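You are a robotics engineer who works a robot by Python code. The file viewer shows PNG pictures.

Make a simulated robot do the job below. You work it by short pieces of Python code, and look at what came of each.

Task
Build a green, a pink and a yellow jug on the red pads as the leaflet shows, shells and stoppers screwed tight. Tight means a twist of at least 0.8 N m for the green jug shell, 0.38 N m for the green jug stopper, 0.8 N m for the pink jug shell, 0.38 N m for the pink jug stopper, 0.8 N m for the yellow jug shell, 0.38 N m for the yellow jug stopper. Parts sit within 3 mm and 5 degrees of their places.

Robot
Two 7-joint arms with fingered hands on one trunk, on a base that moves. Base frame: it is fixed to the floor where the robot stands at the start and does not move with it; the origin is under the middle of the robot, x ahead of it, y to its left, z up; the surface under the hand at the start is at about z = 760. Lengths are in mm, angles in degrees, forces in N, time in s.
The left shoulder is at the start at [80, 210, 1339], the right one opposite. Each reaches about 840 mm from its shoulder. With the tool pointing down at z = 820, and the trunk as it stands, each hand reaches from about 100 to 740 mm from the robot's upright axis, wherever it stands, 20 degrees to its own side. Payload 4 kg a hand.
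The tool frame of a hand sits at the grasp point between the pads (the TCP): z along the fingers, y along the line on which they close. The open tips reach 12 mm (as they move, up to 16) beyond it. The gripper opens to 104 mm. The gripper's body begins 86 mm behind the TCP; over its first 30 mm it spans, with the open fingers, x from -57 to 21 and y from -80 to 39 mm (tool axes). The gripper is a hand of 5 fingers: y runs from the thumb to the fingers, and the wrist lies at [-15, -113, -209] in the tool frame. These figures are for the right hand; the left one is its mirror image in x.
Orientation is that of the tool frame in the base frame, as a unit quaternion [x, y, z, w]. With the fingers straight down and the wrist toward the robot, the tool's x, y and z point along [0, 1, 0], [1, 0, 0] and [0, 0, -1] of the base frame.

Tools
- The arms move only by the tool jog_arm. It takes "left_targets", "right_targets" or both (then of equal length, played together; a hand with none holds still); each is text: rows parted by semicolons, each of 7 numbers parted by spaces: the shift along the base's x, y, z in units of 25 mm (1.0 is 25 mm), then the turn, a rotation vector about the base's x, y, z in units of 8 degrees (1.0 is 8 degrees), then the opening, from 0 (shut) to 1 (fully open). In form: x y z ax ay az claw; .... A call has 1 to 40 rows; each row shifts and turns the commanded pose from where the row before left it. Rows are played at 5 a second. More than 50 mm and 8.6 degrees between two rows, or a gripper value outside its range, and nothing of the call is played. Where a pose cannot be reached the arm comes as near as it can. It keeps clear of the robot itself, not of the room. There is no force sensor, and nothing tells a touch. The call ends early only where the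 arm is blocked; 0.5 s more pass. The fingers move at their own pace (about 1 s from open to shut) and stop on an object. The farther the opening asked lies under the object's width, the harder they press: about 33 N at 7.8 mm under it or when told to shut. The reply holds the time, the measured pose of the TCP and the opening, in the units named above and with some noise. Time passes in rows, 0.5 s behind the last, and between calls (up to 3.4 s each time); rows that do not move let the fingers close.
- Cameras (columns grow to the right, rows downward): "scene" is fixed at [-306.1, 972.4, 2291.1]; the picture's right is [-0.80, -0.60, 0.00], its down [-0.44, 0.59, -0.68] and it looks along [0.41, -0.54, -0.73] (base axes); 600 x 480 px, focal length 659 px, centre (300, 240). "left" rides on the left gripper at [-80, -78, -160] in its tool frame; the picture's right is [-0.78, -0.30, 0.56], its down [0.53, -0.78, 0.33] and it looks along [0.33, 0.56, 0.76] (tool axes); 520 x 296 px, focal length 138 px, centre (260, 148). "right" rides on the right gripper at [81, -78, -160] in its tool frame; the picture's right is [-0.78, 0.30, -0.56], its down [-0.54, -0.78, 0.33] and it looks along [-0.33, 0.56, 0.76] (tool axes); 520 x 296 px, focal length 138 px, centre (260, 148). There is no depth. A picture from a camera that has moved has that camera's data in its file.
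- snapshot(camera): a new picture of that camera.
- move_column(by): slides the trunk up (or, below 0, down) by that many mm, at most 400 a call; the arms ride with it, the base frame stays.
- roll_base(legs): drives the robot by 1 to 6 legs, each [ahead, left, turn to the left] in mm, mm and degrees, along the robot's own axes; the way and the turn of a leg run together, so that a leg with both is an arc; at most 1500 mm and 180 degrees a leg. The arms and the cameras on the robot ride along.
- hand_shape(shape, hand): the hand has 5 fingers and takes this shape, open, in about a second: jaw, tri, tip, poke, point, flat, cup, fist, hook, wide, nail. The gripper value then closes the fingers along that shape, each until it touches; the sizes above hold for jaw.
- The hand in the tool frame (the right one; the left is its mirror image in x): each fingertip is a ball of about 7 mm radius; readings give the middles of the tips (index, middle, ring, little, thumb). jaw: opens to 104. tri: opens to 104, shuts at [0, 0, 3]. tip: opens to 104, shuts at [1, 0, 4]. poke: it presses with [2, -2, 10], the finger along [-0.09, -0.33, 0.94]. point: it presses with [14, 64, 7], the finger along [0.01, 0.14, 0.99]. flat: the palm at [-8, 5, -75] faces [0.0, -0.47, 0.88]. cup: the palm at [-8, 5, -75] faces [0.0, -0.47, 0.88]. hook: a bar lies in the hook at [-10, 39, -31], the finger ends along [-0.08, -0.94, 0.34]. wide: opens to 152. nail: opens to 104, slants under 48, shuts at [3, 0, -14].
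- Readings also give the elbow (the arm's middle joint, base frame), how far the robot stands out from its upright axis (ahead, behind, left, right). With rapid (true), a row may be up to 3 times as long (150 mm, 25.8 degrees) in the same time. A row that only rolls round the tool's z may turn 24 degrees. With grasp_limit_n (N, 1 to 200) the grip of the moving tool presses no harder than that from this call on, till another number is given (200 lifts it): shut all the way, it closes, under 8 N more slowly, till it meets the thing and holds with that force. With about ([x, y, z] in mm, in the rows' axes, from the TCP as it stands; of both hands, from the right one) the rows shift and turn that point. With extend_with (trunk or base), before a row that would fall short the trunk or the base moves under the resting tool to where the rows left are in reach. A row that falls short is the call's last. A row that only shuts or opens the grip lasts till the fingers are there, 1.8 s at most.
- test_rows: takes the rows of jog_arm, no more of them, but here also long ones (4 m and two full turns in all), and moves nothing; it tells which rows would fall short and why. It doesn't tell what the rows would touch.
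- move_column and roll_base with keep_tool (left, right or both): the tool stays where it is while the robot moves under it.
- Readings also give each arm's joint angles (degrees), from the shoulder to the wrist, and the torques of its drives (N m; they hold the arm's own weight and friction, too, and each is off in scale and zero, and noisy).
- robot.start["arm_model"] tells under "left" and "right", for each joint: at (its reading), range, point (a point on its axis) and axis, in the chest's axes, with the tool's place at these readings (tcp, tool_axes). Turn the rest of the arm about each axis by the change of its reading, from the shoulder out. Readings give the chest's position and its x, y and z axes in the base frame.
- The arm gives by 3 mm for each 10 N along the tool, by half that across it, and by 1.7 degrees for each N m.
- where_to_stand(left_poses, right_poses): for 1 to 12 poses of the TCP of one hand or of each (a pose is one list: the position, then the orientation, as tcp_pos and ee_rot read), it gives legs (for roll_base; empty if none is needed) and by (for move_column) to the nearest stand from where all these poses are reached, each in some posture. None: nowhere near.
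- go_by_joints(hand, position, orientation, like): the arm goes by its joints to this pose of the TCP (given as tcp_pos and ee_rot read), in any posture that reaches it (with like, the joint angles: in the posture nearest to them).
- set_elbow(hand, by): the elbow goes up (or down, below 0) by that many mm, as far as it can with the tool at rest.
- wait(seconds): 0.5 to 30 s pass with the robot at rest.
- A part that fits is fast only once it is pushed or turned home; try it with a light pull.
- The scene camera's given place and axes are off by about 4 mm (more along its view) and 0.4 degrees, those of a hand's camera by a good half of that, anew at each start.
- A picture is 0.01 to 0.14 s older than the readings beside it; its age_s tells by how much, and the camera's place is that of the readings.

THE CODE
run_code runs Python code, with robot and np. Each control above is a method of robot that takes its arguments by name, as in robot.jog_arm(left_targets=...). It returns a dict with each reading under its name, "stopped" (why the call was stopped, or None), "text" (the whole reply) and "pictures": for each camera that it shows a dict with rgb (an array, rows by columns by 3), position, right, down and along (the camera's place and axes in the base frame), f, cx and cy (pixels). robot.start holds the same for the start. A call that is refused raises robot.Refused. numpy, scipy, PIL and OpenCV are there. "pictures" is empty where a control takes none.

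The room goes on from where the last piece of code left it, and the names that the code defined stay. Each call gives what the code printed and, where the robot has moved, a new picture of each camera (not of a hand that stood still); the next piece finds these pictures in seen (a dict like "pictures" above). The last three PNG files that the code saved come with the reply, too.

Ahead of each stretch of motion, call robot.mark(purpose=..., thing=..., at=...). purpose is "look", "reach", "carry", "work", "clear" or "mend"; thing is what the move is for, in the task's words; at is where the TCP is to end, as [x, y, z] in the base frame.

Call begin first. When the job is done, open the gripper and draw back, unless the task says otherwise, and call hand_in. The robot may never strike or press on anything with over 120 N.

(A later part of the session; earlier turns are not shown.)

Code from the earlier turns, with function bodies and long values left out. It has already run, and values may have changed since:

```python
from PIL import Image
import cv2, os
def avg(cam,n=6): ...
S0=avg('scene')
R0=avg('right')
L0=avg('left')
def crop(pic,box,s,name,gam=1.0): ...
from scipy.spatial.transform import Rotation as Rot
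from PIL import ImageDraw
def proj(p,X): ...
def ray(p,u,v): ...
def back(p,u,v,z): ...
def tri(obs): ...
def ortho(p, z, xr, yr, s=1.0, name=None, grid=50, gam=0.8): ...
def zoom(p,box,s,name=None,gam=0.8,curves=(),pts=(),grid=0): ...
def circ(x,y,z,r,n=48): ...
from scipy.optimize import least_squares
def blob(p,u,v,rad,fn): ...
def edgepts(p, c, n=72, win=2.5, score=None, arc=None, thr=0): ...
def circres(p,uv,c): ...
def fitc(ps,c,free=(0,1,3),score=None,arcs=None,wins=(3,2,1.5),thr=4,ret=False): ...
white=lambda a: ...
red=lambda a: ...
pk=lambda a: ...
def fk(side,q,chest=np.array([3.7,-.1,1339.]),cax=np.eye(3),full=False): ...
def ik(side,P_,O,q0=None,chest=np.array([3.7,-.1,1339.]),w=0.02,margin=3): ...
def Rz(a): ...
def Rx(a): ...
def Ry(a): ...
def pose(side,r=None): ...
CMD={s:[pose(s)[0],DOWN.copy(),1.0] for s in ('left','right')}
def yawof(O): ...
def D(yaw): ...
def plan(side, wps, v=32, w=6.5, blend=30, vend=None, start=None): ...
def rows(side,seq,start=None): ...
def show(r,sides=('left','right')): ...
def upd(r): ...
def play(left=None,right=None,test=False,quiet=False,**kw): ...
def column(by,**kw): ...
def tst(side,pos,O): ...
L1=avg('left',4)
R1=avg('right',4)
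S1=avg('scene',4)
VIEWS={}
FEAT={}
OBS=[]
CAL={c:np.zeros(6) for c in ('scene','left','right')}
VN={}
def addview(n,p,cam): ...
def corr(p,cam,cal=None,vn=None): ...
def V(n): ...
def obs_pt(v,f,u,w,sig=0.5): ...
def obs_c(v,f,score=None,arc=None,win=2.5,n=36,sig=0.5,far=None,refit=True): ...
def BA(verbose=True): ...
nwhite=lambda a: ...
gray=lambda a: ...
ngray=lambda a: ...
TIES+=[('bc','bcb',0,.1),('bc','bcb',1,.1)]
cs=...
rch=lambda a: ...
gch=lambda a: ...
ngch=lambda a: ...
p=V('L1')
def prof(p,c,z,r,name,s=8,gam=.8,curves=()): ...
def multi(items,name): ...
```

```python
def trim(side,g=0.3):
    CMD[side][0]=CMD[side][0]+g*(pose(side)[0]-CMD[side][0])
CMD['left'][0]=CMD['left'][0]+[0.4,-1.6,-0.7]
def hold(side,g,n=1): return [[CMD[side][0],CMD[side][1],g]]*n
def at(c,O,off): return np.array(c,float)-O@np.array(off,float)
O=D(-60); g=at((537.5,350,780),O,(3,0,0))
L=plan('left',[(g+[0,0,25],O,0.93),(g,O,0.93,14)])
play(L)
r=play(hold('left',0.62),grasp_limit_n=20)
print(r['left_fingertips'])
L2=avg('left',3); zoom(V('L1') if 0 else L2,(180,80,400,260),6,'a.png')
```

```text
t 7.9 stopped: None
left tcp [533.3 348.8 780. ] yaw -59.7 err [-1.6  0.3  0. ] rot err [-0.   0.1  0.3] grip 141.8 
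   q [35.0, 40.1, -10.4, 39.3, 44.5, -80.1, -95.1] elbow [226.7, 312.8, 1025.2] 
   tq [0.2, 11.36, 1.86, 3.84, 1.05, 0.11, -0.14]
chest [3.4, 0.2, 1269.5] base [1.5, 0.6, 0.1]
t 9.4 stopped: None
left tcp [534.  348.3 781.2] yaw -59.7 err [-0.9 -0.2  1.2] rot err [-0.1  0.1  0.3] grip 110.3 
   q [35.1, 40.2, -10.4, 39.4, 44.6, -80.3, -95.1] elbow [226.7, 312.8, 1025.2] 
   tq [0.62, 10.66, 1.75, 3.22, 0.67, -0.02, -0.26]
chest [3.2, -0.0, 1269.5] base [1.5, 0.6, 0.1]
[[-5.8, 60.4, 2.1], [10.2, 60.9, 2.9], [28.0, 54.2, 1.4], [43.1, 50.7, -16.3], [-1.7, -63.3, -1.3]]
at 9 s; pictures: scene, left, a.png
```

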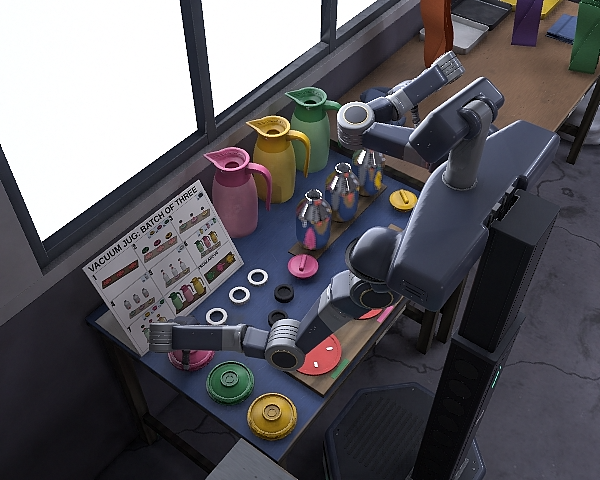

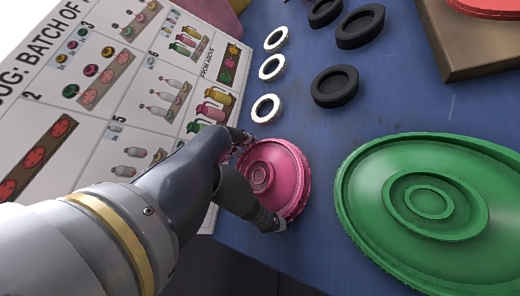

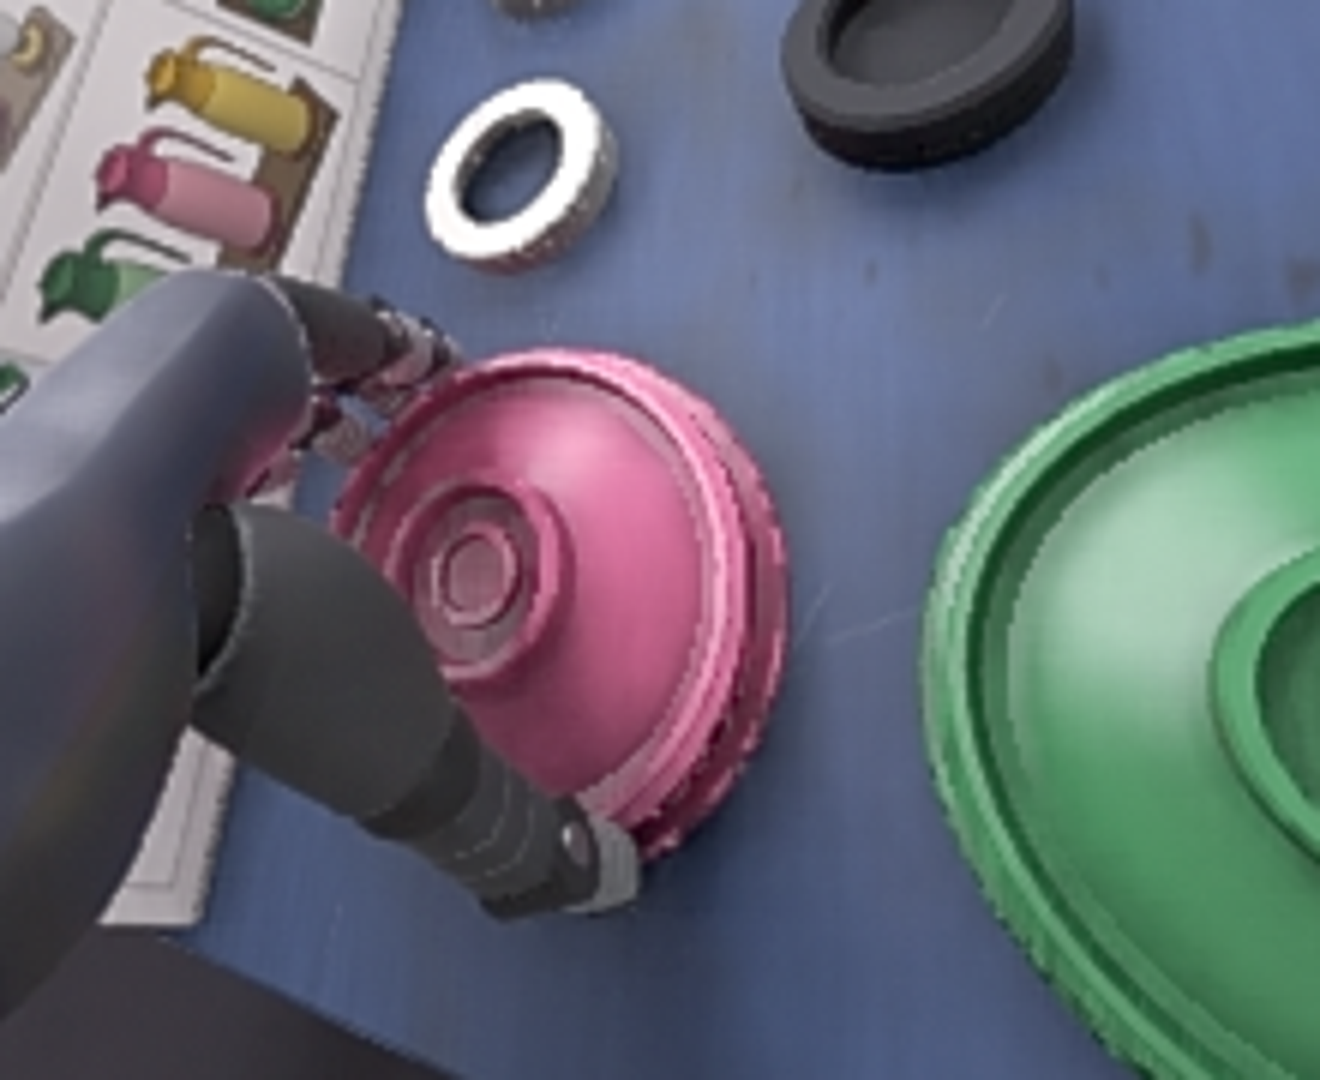

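```python
addview('L2',L2,'left')
trim('left',0.3)
robot.mark(purpose='carry',thing='pink jug base',at=[261,-64,802])
t=at((262.3,-62.1,832),O,(2.5,-1.3,0))
c=CMD['left'][0]
L=plan('left',[(c+[-5,-5,60],O,None,22),(t+[25,40,25],O,None),(t,O,None,20)])
play(L,test=True)
r=play(L); print(r['left_fingertips'])
L3=avg('left',3); addview('L3',L3,'left'); S2=avg('scene',3)
zoom(V('L3'),(180,80,400,260),6,'a.png',curves=[circ(*FEAT['pad1'])])
```

```text
22 rows; every row is in reach
left fingertips at the last pose, as now bent (base frame): [[286.0, -120.0, 830.0], [300.0, -112.0, 829.0], [312.0, -98.0, 831.0], [323.0, -87.0, 848.0], [227.0, -10.0, 833.0]]
t 14.7 stopped: None
left tcp [260.6 -65.9 831. ] yaw -60.1 err [-0.2 -1.4 -1. ] rot err [-0.   0.1 -0.1] grip 93.1 
   q [9.0, -18.6, -47.2, 109.4, 2.9, -63.1, -28.1] elbow [-31.2, 207.1, 992.5] 
   tq [0.19, -0.17, -0.57, 4.6, 0.59, 1.14, -0.17]
chest [2.2, -0.7, 1268.6] base [1.5, 0.6, 0.1]
[[-5.7, 53.8, 3.7], [11.6, 53.5, 4.3], [26.8, 55.0, -0.1], [42.7, 54.2, -16.9], [-0.6, -54.3, 2.6]]
at 15 s; pictures: scene, left, a.png
```

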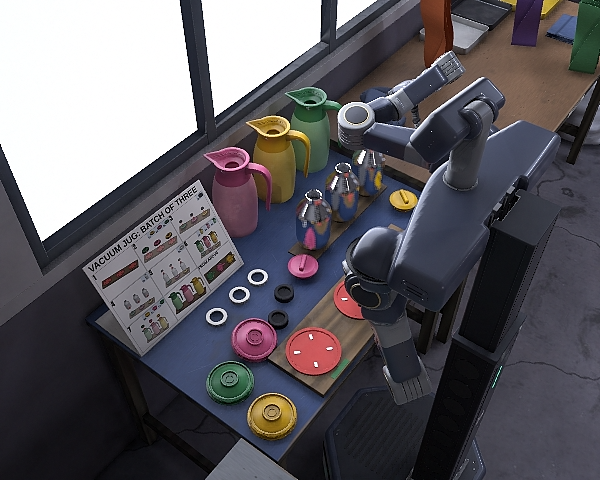

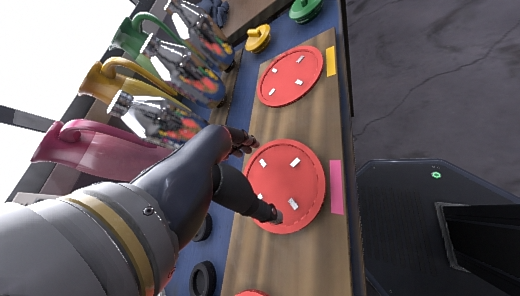

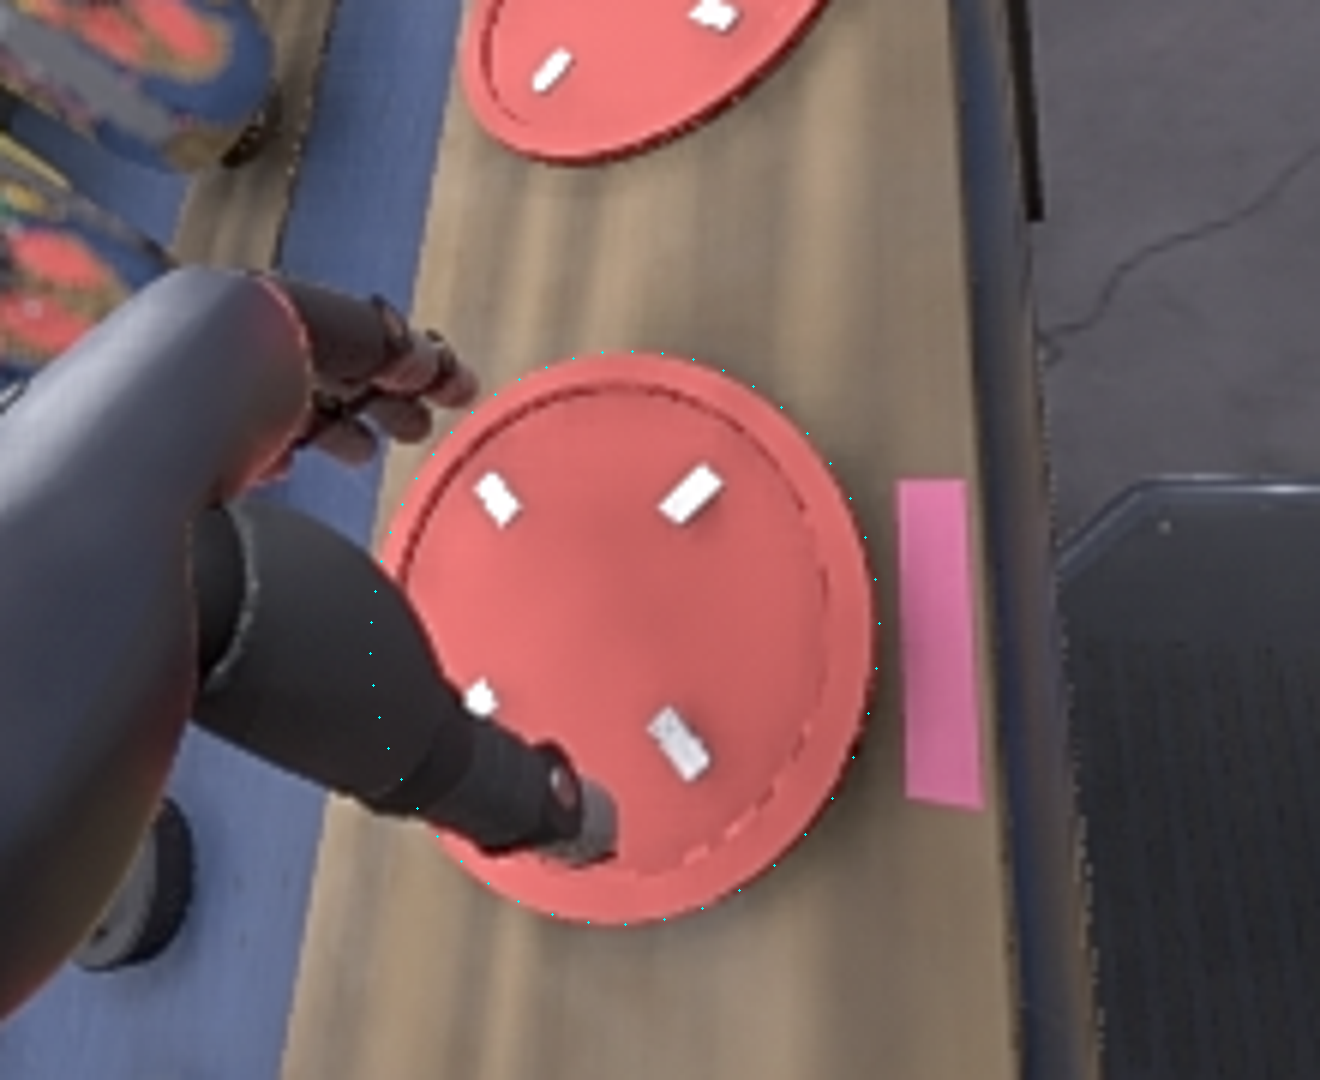

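```python
addview('S2',S2,'scene')
zoom(V('S2'),(195,265,345,415),9,'a.png',grid=10)
ortho(V('S2'),785,(280,620),(0,460),3,'b.png')
zoom(V('L3'),(150,196,300,296),9,'c.png',gam=.6)
```

```text
at 15 s; pictures: a.png, b.png, c.png
```

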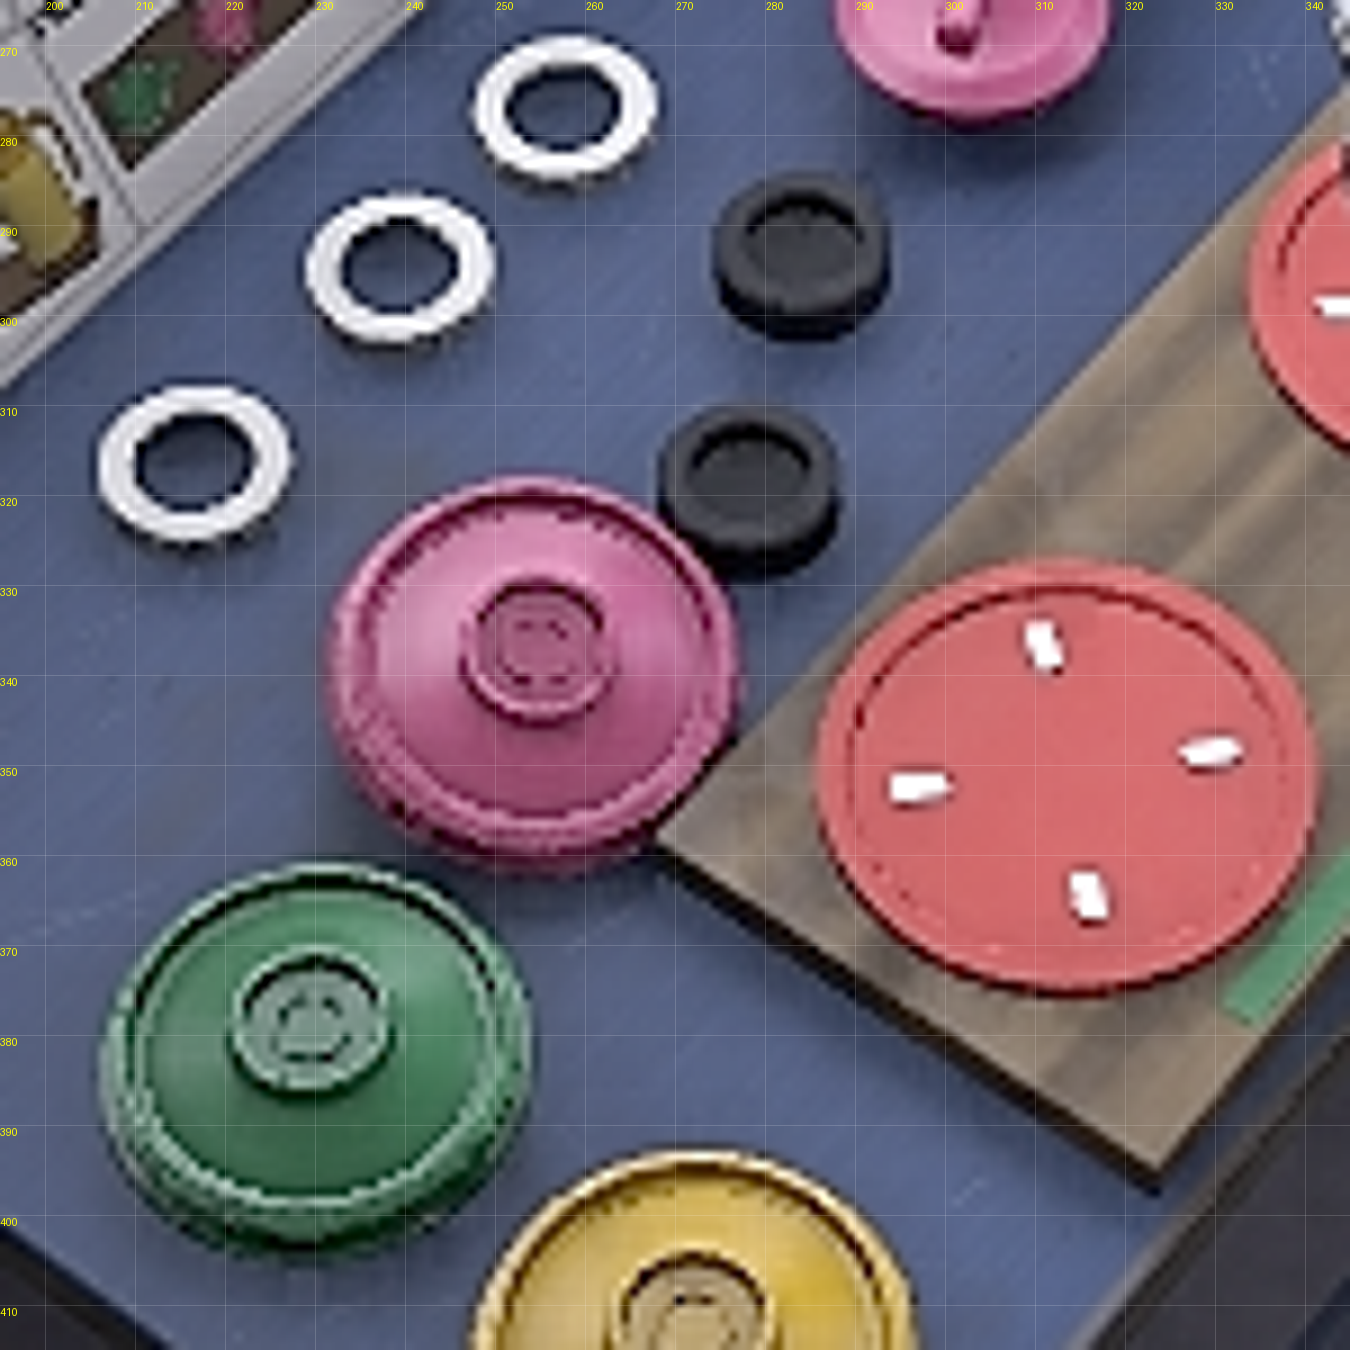

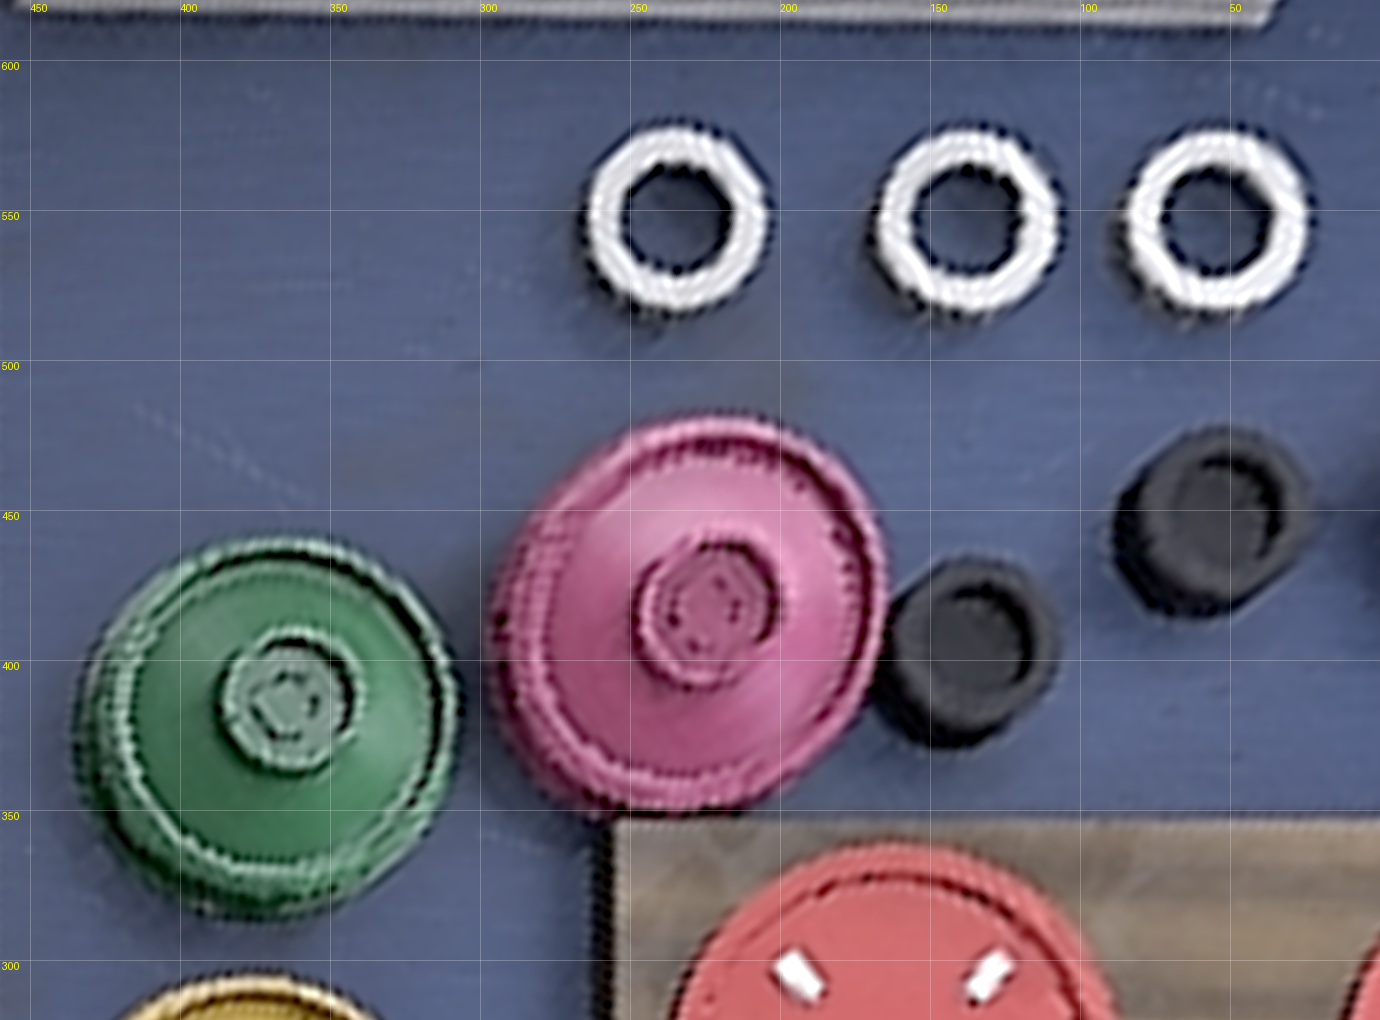

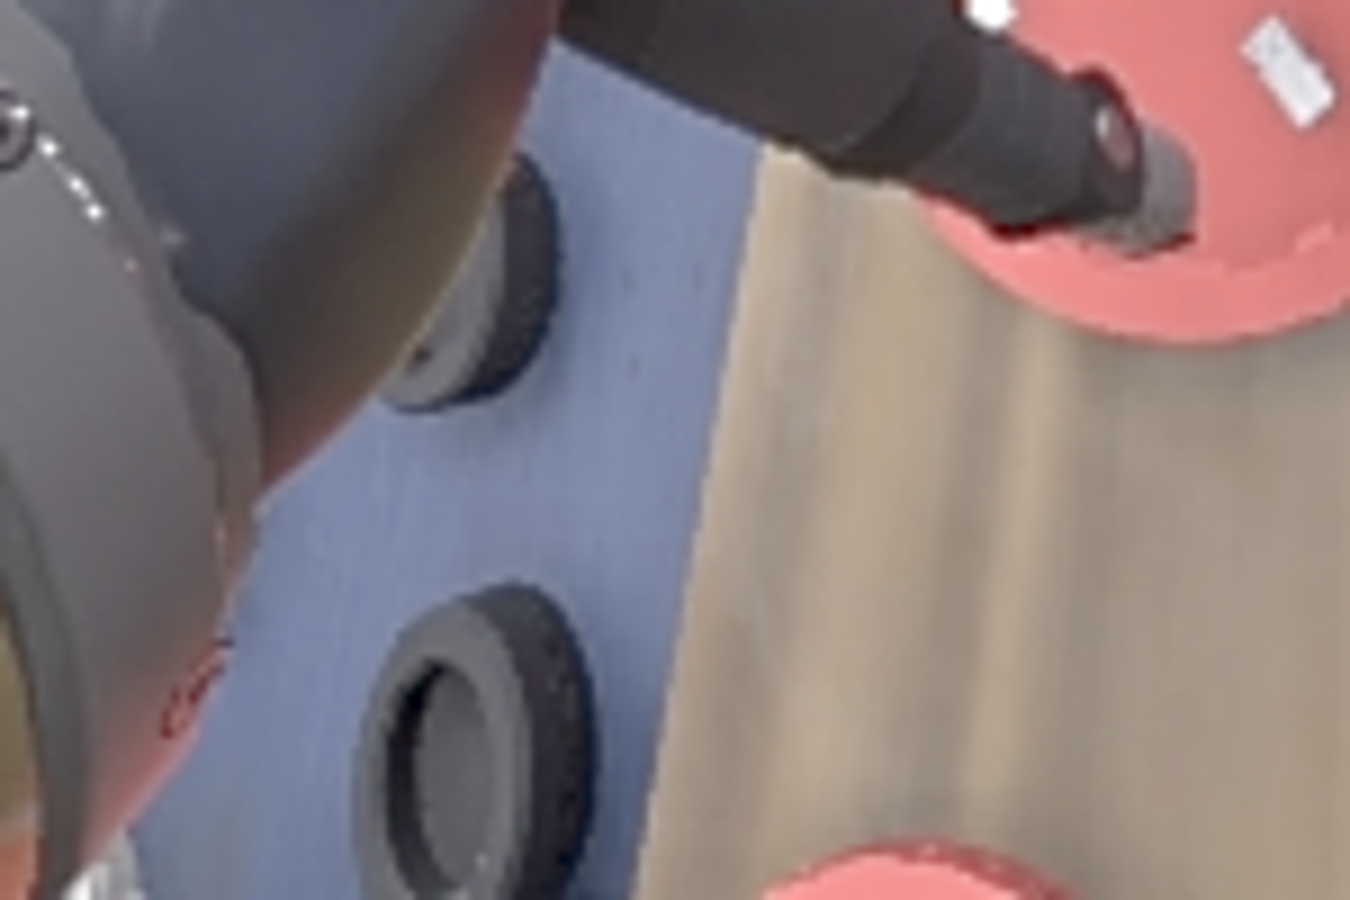

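```python
def toolcam(side):
    # nominal camera in tool frame from start readings
    p0=robot.start['pictures'][side]; P_,O=pose(side,robot.start); q=dict(p0)
    q['position']=O.T@(p0['position']-P_)
    for k in ('right','down','along'): q[k]=O.T@p0[k]
    return q
TC={s:toolcam(s) for s in ('left','right')}
def intool(pic,side):
    q=corr(TC[side],side); q['rgb']=pic['rgb']; return q
def plane(p,o,eu,ev,ur,vr,s,grid=10,gam=.6):
    W=int((ur[1]-ur[0])*s);H=int((vr[1]-vr[0])*s)
    us=ur[0]+(np.arange(W)+.5)/s; vs=vr[1]-(np.arange(H)+.5)/s
    X=np.array(o,float)+us[None,:,None]*np.array(eu,float)+vs[:,None,None]*np.array(ev,float)
    uv=proj(p,X).astype(np.float32)-.5
    a=cv2.remap(p['rgb'],uv[...,0],uv[...,1],cv2.INTER_CUBIC); im=Image.fromarray((255*(a/255.)**gam).astype(np.uint8)); d=ImageDraw.Draw(im,'RGBA')
    for u in range(int(np.ceil(ur[0]/grid)*grid),int(ur[1])+1,grid): c=(u-ur[0])*s; d.line([(c,0),(c,H)],fill=(255,255,255,50)); d.text((c,2),str(u),fill=(255,255,0,255))
    for v in range(int(np.ceil(vr[0]/grid)*grid),int(vr[1])+1,grid): r=(vr[1]-v)*s; d.line([(0,r),(W,r)],fill=(255,255,255,50)); d.text((2,r),str(v),fill=(255,255,0,255))
    return im
multi([plane(intool(p,'left'),(0,0,0),(0,1,0),(0,0,-1),(-100,100),(-40,110),4.5) for p in (L2,L3)],'a.png')
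zoom(V('S1'),(140,285,225,375),12,'b.png',gam=.6)
# base profile on the plane through its axis, normal to the view
def side(p,c,zr,r,s,gam=.7):
    d=np.array([c[0],c[1],0])-p['position']*[1,1,0]; d/=np.linalg.norm(d); eu=np.cross(d,[0,0,1])
    return plane(p,(c[0],c[1],0),eu,(0,0,1),(-r,r),zr,s,gam=gam)
zoom(V('L2'),(225,128,320,235),12,'c.png',curves=[circ(537.5,350,785,56.5,90),circ(537.5,350,764,62,90),circ(537.5,350,773,62,90),circ(537.5,350,794,22.5)])
```

```text
at 15 s; pictures: a.png, b.png, c.png
```

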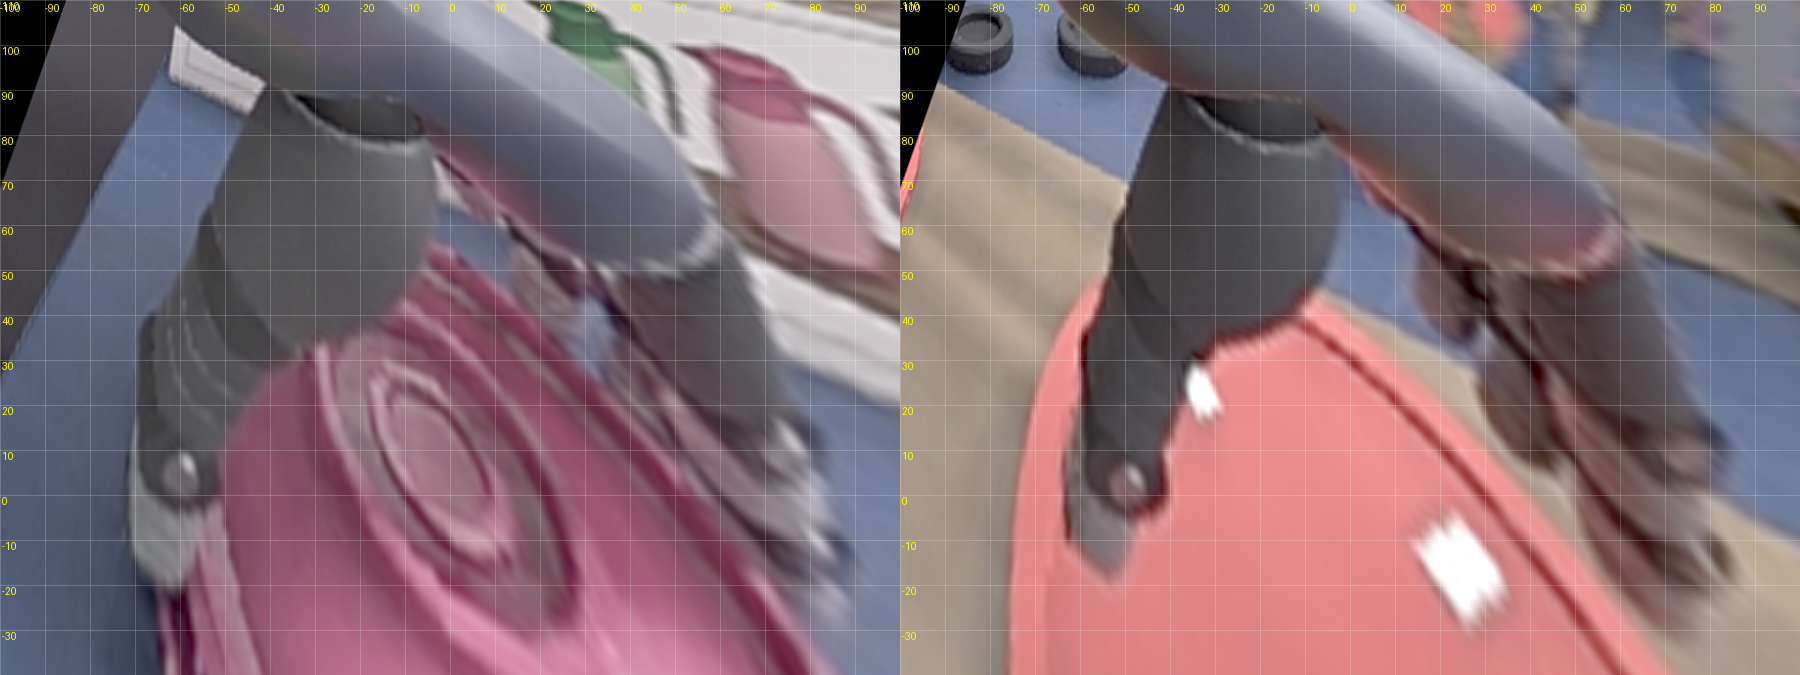

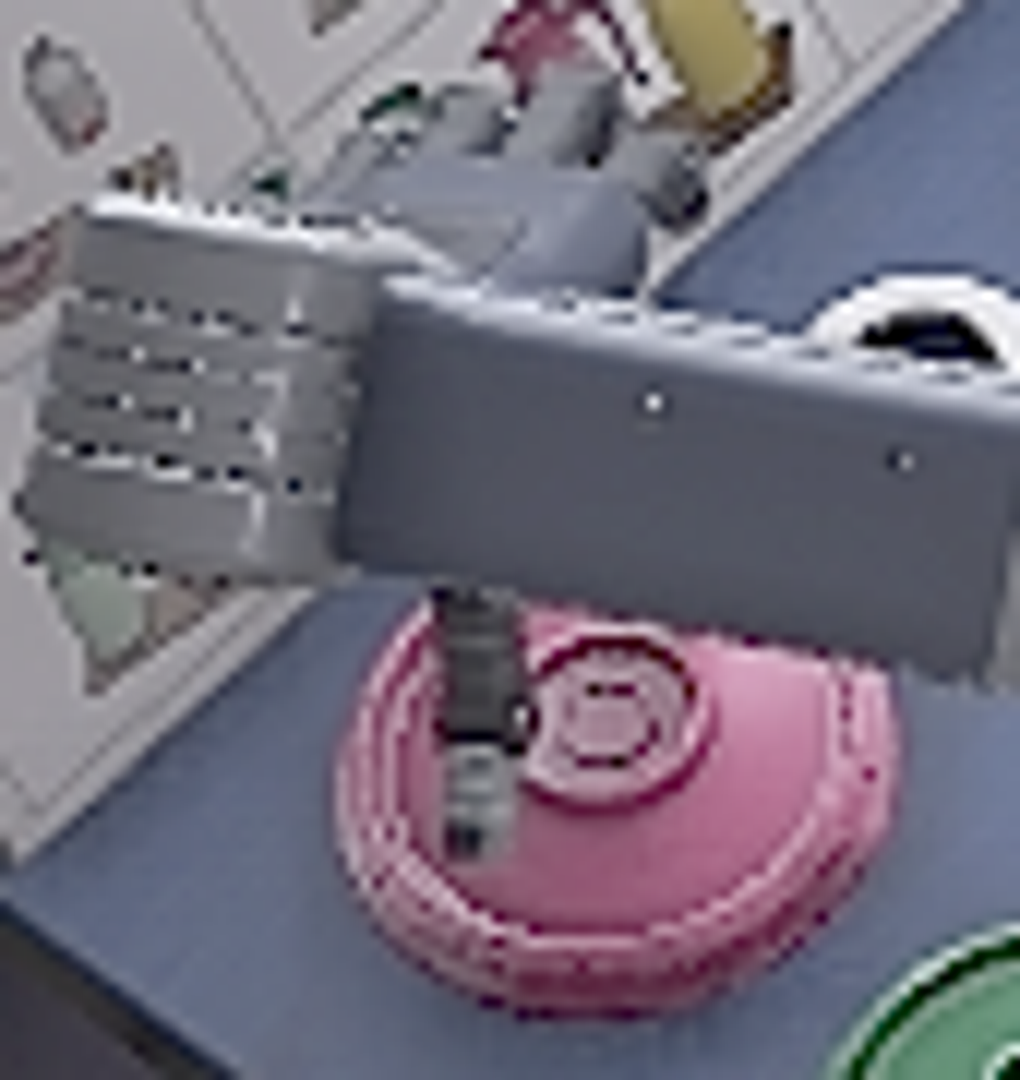

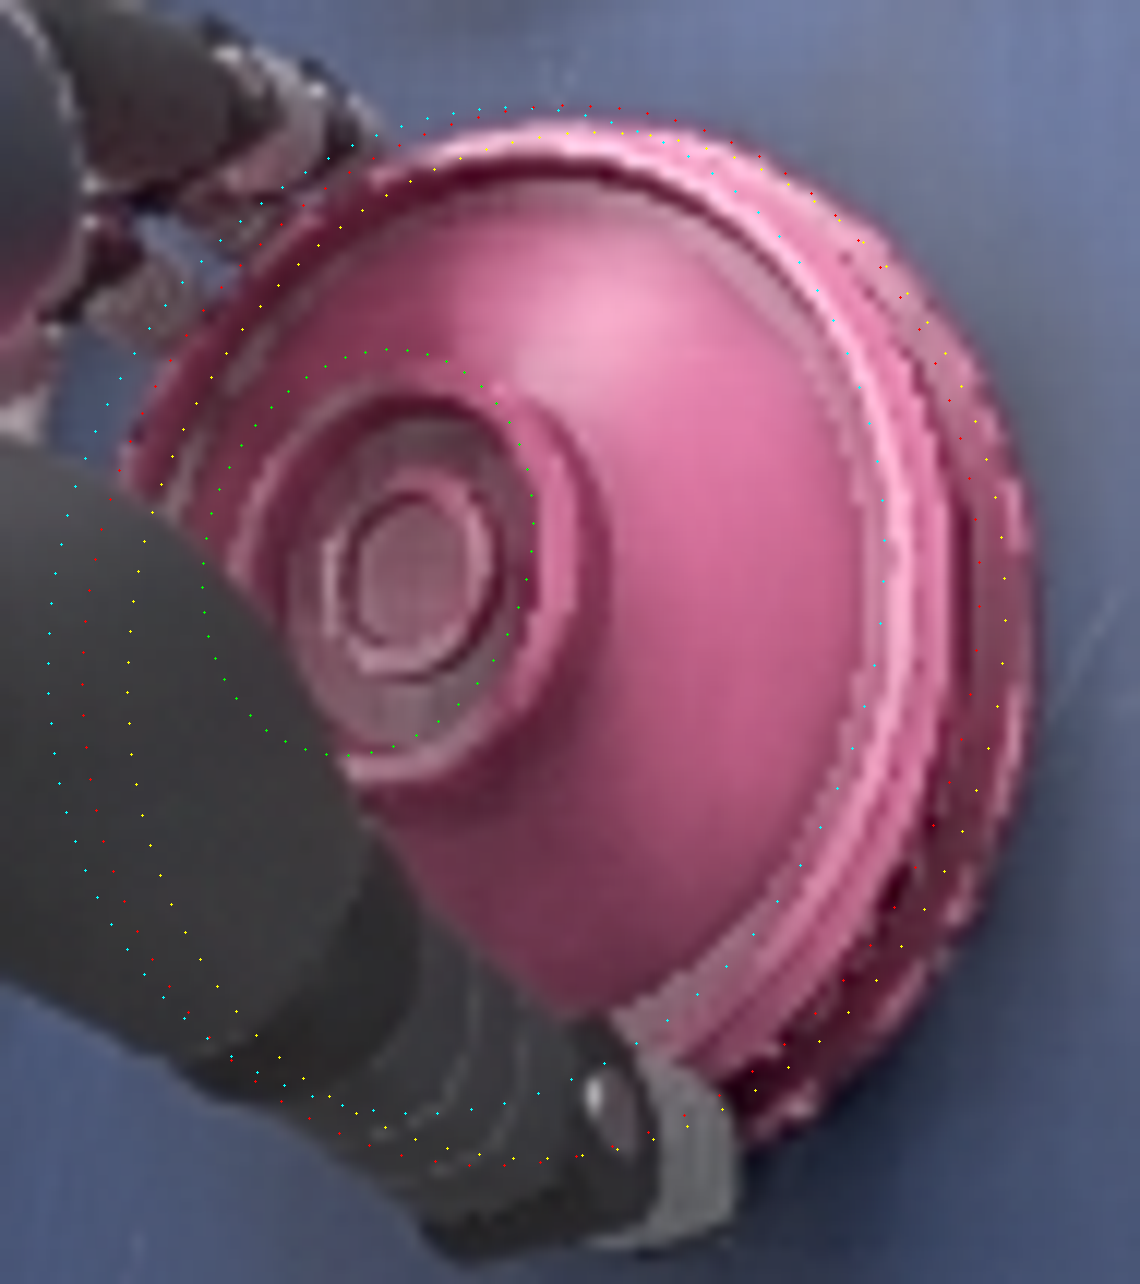

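```python
for i in range(3):
    obs_c('L2','sealo%d'%i,white,win=3); obs_c('L2','seali%d'%i,nwhite,win=3)
obs_c('L3','pad1',rch,arc=(70,330),n=60); obs_c('L3','pad2',rch,n=60); obs_c('S2','pad0',rch)
zoom(L2,(400,0,520,100),10,'a.png',grid=5)
zoom(L3,(240,0,380,120),9,'b.png',grid=5)
for i,c in enumerate([(440,225),(406,133),(451,49)]):
    FEAT['cus%d'%i]=[c[0],c[1],781,28]
    print(i,[fitc(V(v),FEAT['cus%d'%i],score=lambda a:a[...,0]-a[...,2],arcs=[(-130,50)],wins=(4,2),thr=2) for v in ('L1','L2')])
BA()
zoom(V('L2'),(225,0,520,296),5,'c.png',curves=[circ(*FEAT['sealo0']),circ(*FEAT['sealo1']),circ(385.5,364.5,785,56.5,90),circ(385.5,364.5,794,22.5),circ(537.5,350,785,56.5,90),circ(537.5,350,794,22.5)],pts=[FEAT['bc'],FEAT['bcb']])
```

```text
0 [(array([442.6, 225.8, 781. ,  29.2]), (72, 0.18)), (array([443.1, 226.6, 781. ,  28.8]), (71, 0.18))]
1 [(array([408.1, 134.3, 781. ,  29.7]), (67, 0.27)), (array([408.7, 135.2, 781. ,  29.6]), (59, 0.26))]
2 [(array([451. ,  51.1, 781. ,  29.7]), (69, 0.5)), (array([440.7,  55.8, 781. ,  40.1]), (34, 0.43))]
scene [-2.11 -1.67  5.02 -0.   -0.07 -0.09]
left [-0.16 -1.79 -2.    0.06 -0.01  0.03]
right [0.14 1.14 2.55 0.16 0.12 0.1 ]
L0 [-0.06 -0.1   0.75  0.06 -0.1   0.06]
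L1 [ 0.13 -0.07 -0.49 -0.03  0.01 -0.03]
L2 [-0.3   0.2  -0.43  0.04  0.01  0.  ]
L3 [ 0.18 -0.41 -0.27 -0.04  0.08 -0.02]
R0 [-0.1   0.19  0.66  0.04  0.03  0.05]
R1 [ 0.13  0.06 -0.11  0.02  0.01 -0.01]
bc [349.5 251.  775.3] S0:0.5 L0:0.7 L1:0.6
bc2 [ 350.1 -377.   775.3] R1:0.8 R0:0.3 S1:0.7
bcb [349.5 251.  764.1] L1:0.2 S0:0.6
hc [547.1 -93.2 765.5] L0:0.6 L1:0.3 S1:0.4 R0:0.9
lc [622.6  28.2 768.2] L0:0.2 R0:0.3 L1:0.4 S1:0.2 R1:0.1
pad0 [262.7 162.5 787.9  75. ] L1:0.3 L0:0.3 R0:0.6 S0:0.3 S2:0.4
pad1 [262.7 -62.2 787.9  74.9] L0:0.3 R0:0.3 L3:0.4
pad2 [ 262.8 -286.8  787.9   75. ] R0:0.3 R1:0.3 L3:0.6
pin0a [294.2 194.3 787.2] L0:0.3 L1:0.1 S0:0.3
pin0b [293.8 131.5 786.4] L0:0.3 L1:0.0 R0:0.2
seali0 [553.  229.1 774.4  19.2] S0:0.3 L0:0.3 L1:0.3 R0:0.3 L2:0.4
seali1 [552.3 131.3 774.4  19.2] S0:0.4 L0:0.3 L1:0.3 R0:0.3 L2:0.3
seali2 [552.3  47.7 774.4  19.1] S1:0.3 L0:0.3 L1:0.3 R0:0.2 L2:0.4
sealo0 [553.  229.1 774.4  29.9] S0:0.3 L0:0.4 L1:0.3 R0:0.4 L2:0.4
sealo1 [552.3 131.4 774.4  29.9] S0:0.4 L0:0.4 L1:0.3 R0:0.4 L2:0.3
sealo2 [552.3  47.7 774.3  30. ] S1:0.4 L0:0.4 L1:0.3 R0:0.3 L2:0.4
sg [ 828.3 -443.6 1036.2] S1:0.1 R1:0.1
sp [ 827.8  -54.  1036.2] S1:0.1 R0:0.2
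sy [ 828.9 -248.  1036.2] S1:0.0 R0:0.5 R1:0.4
at 15 s; pictures: a.png, b.png, c.png
```

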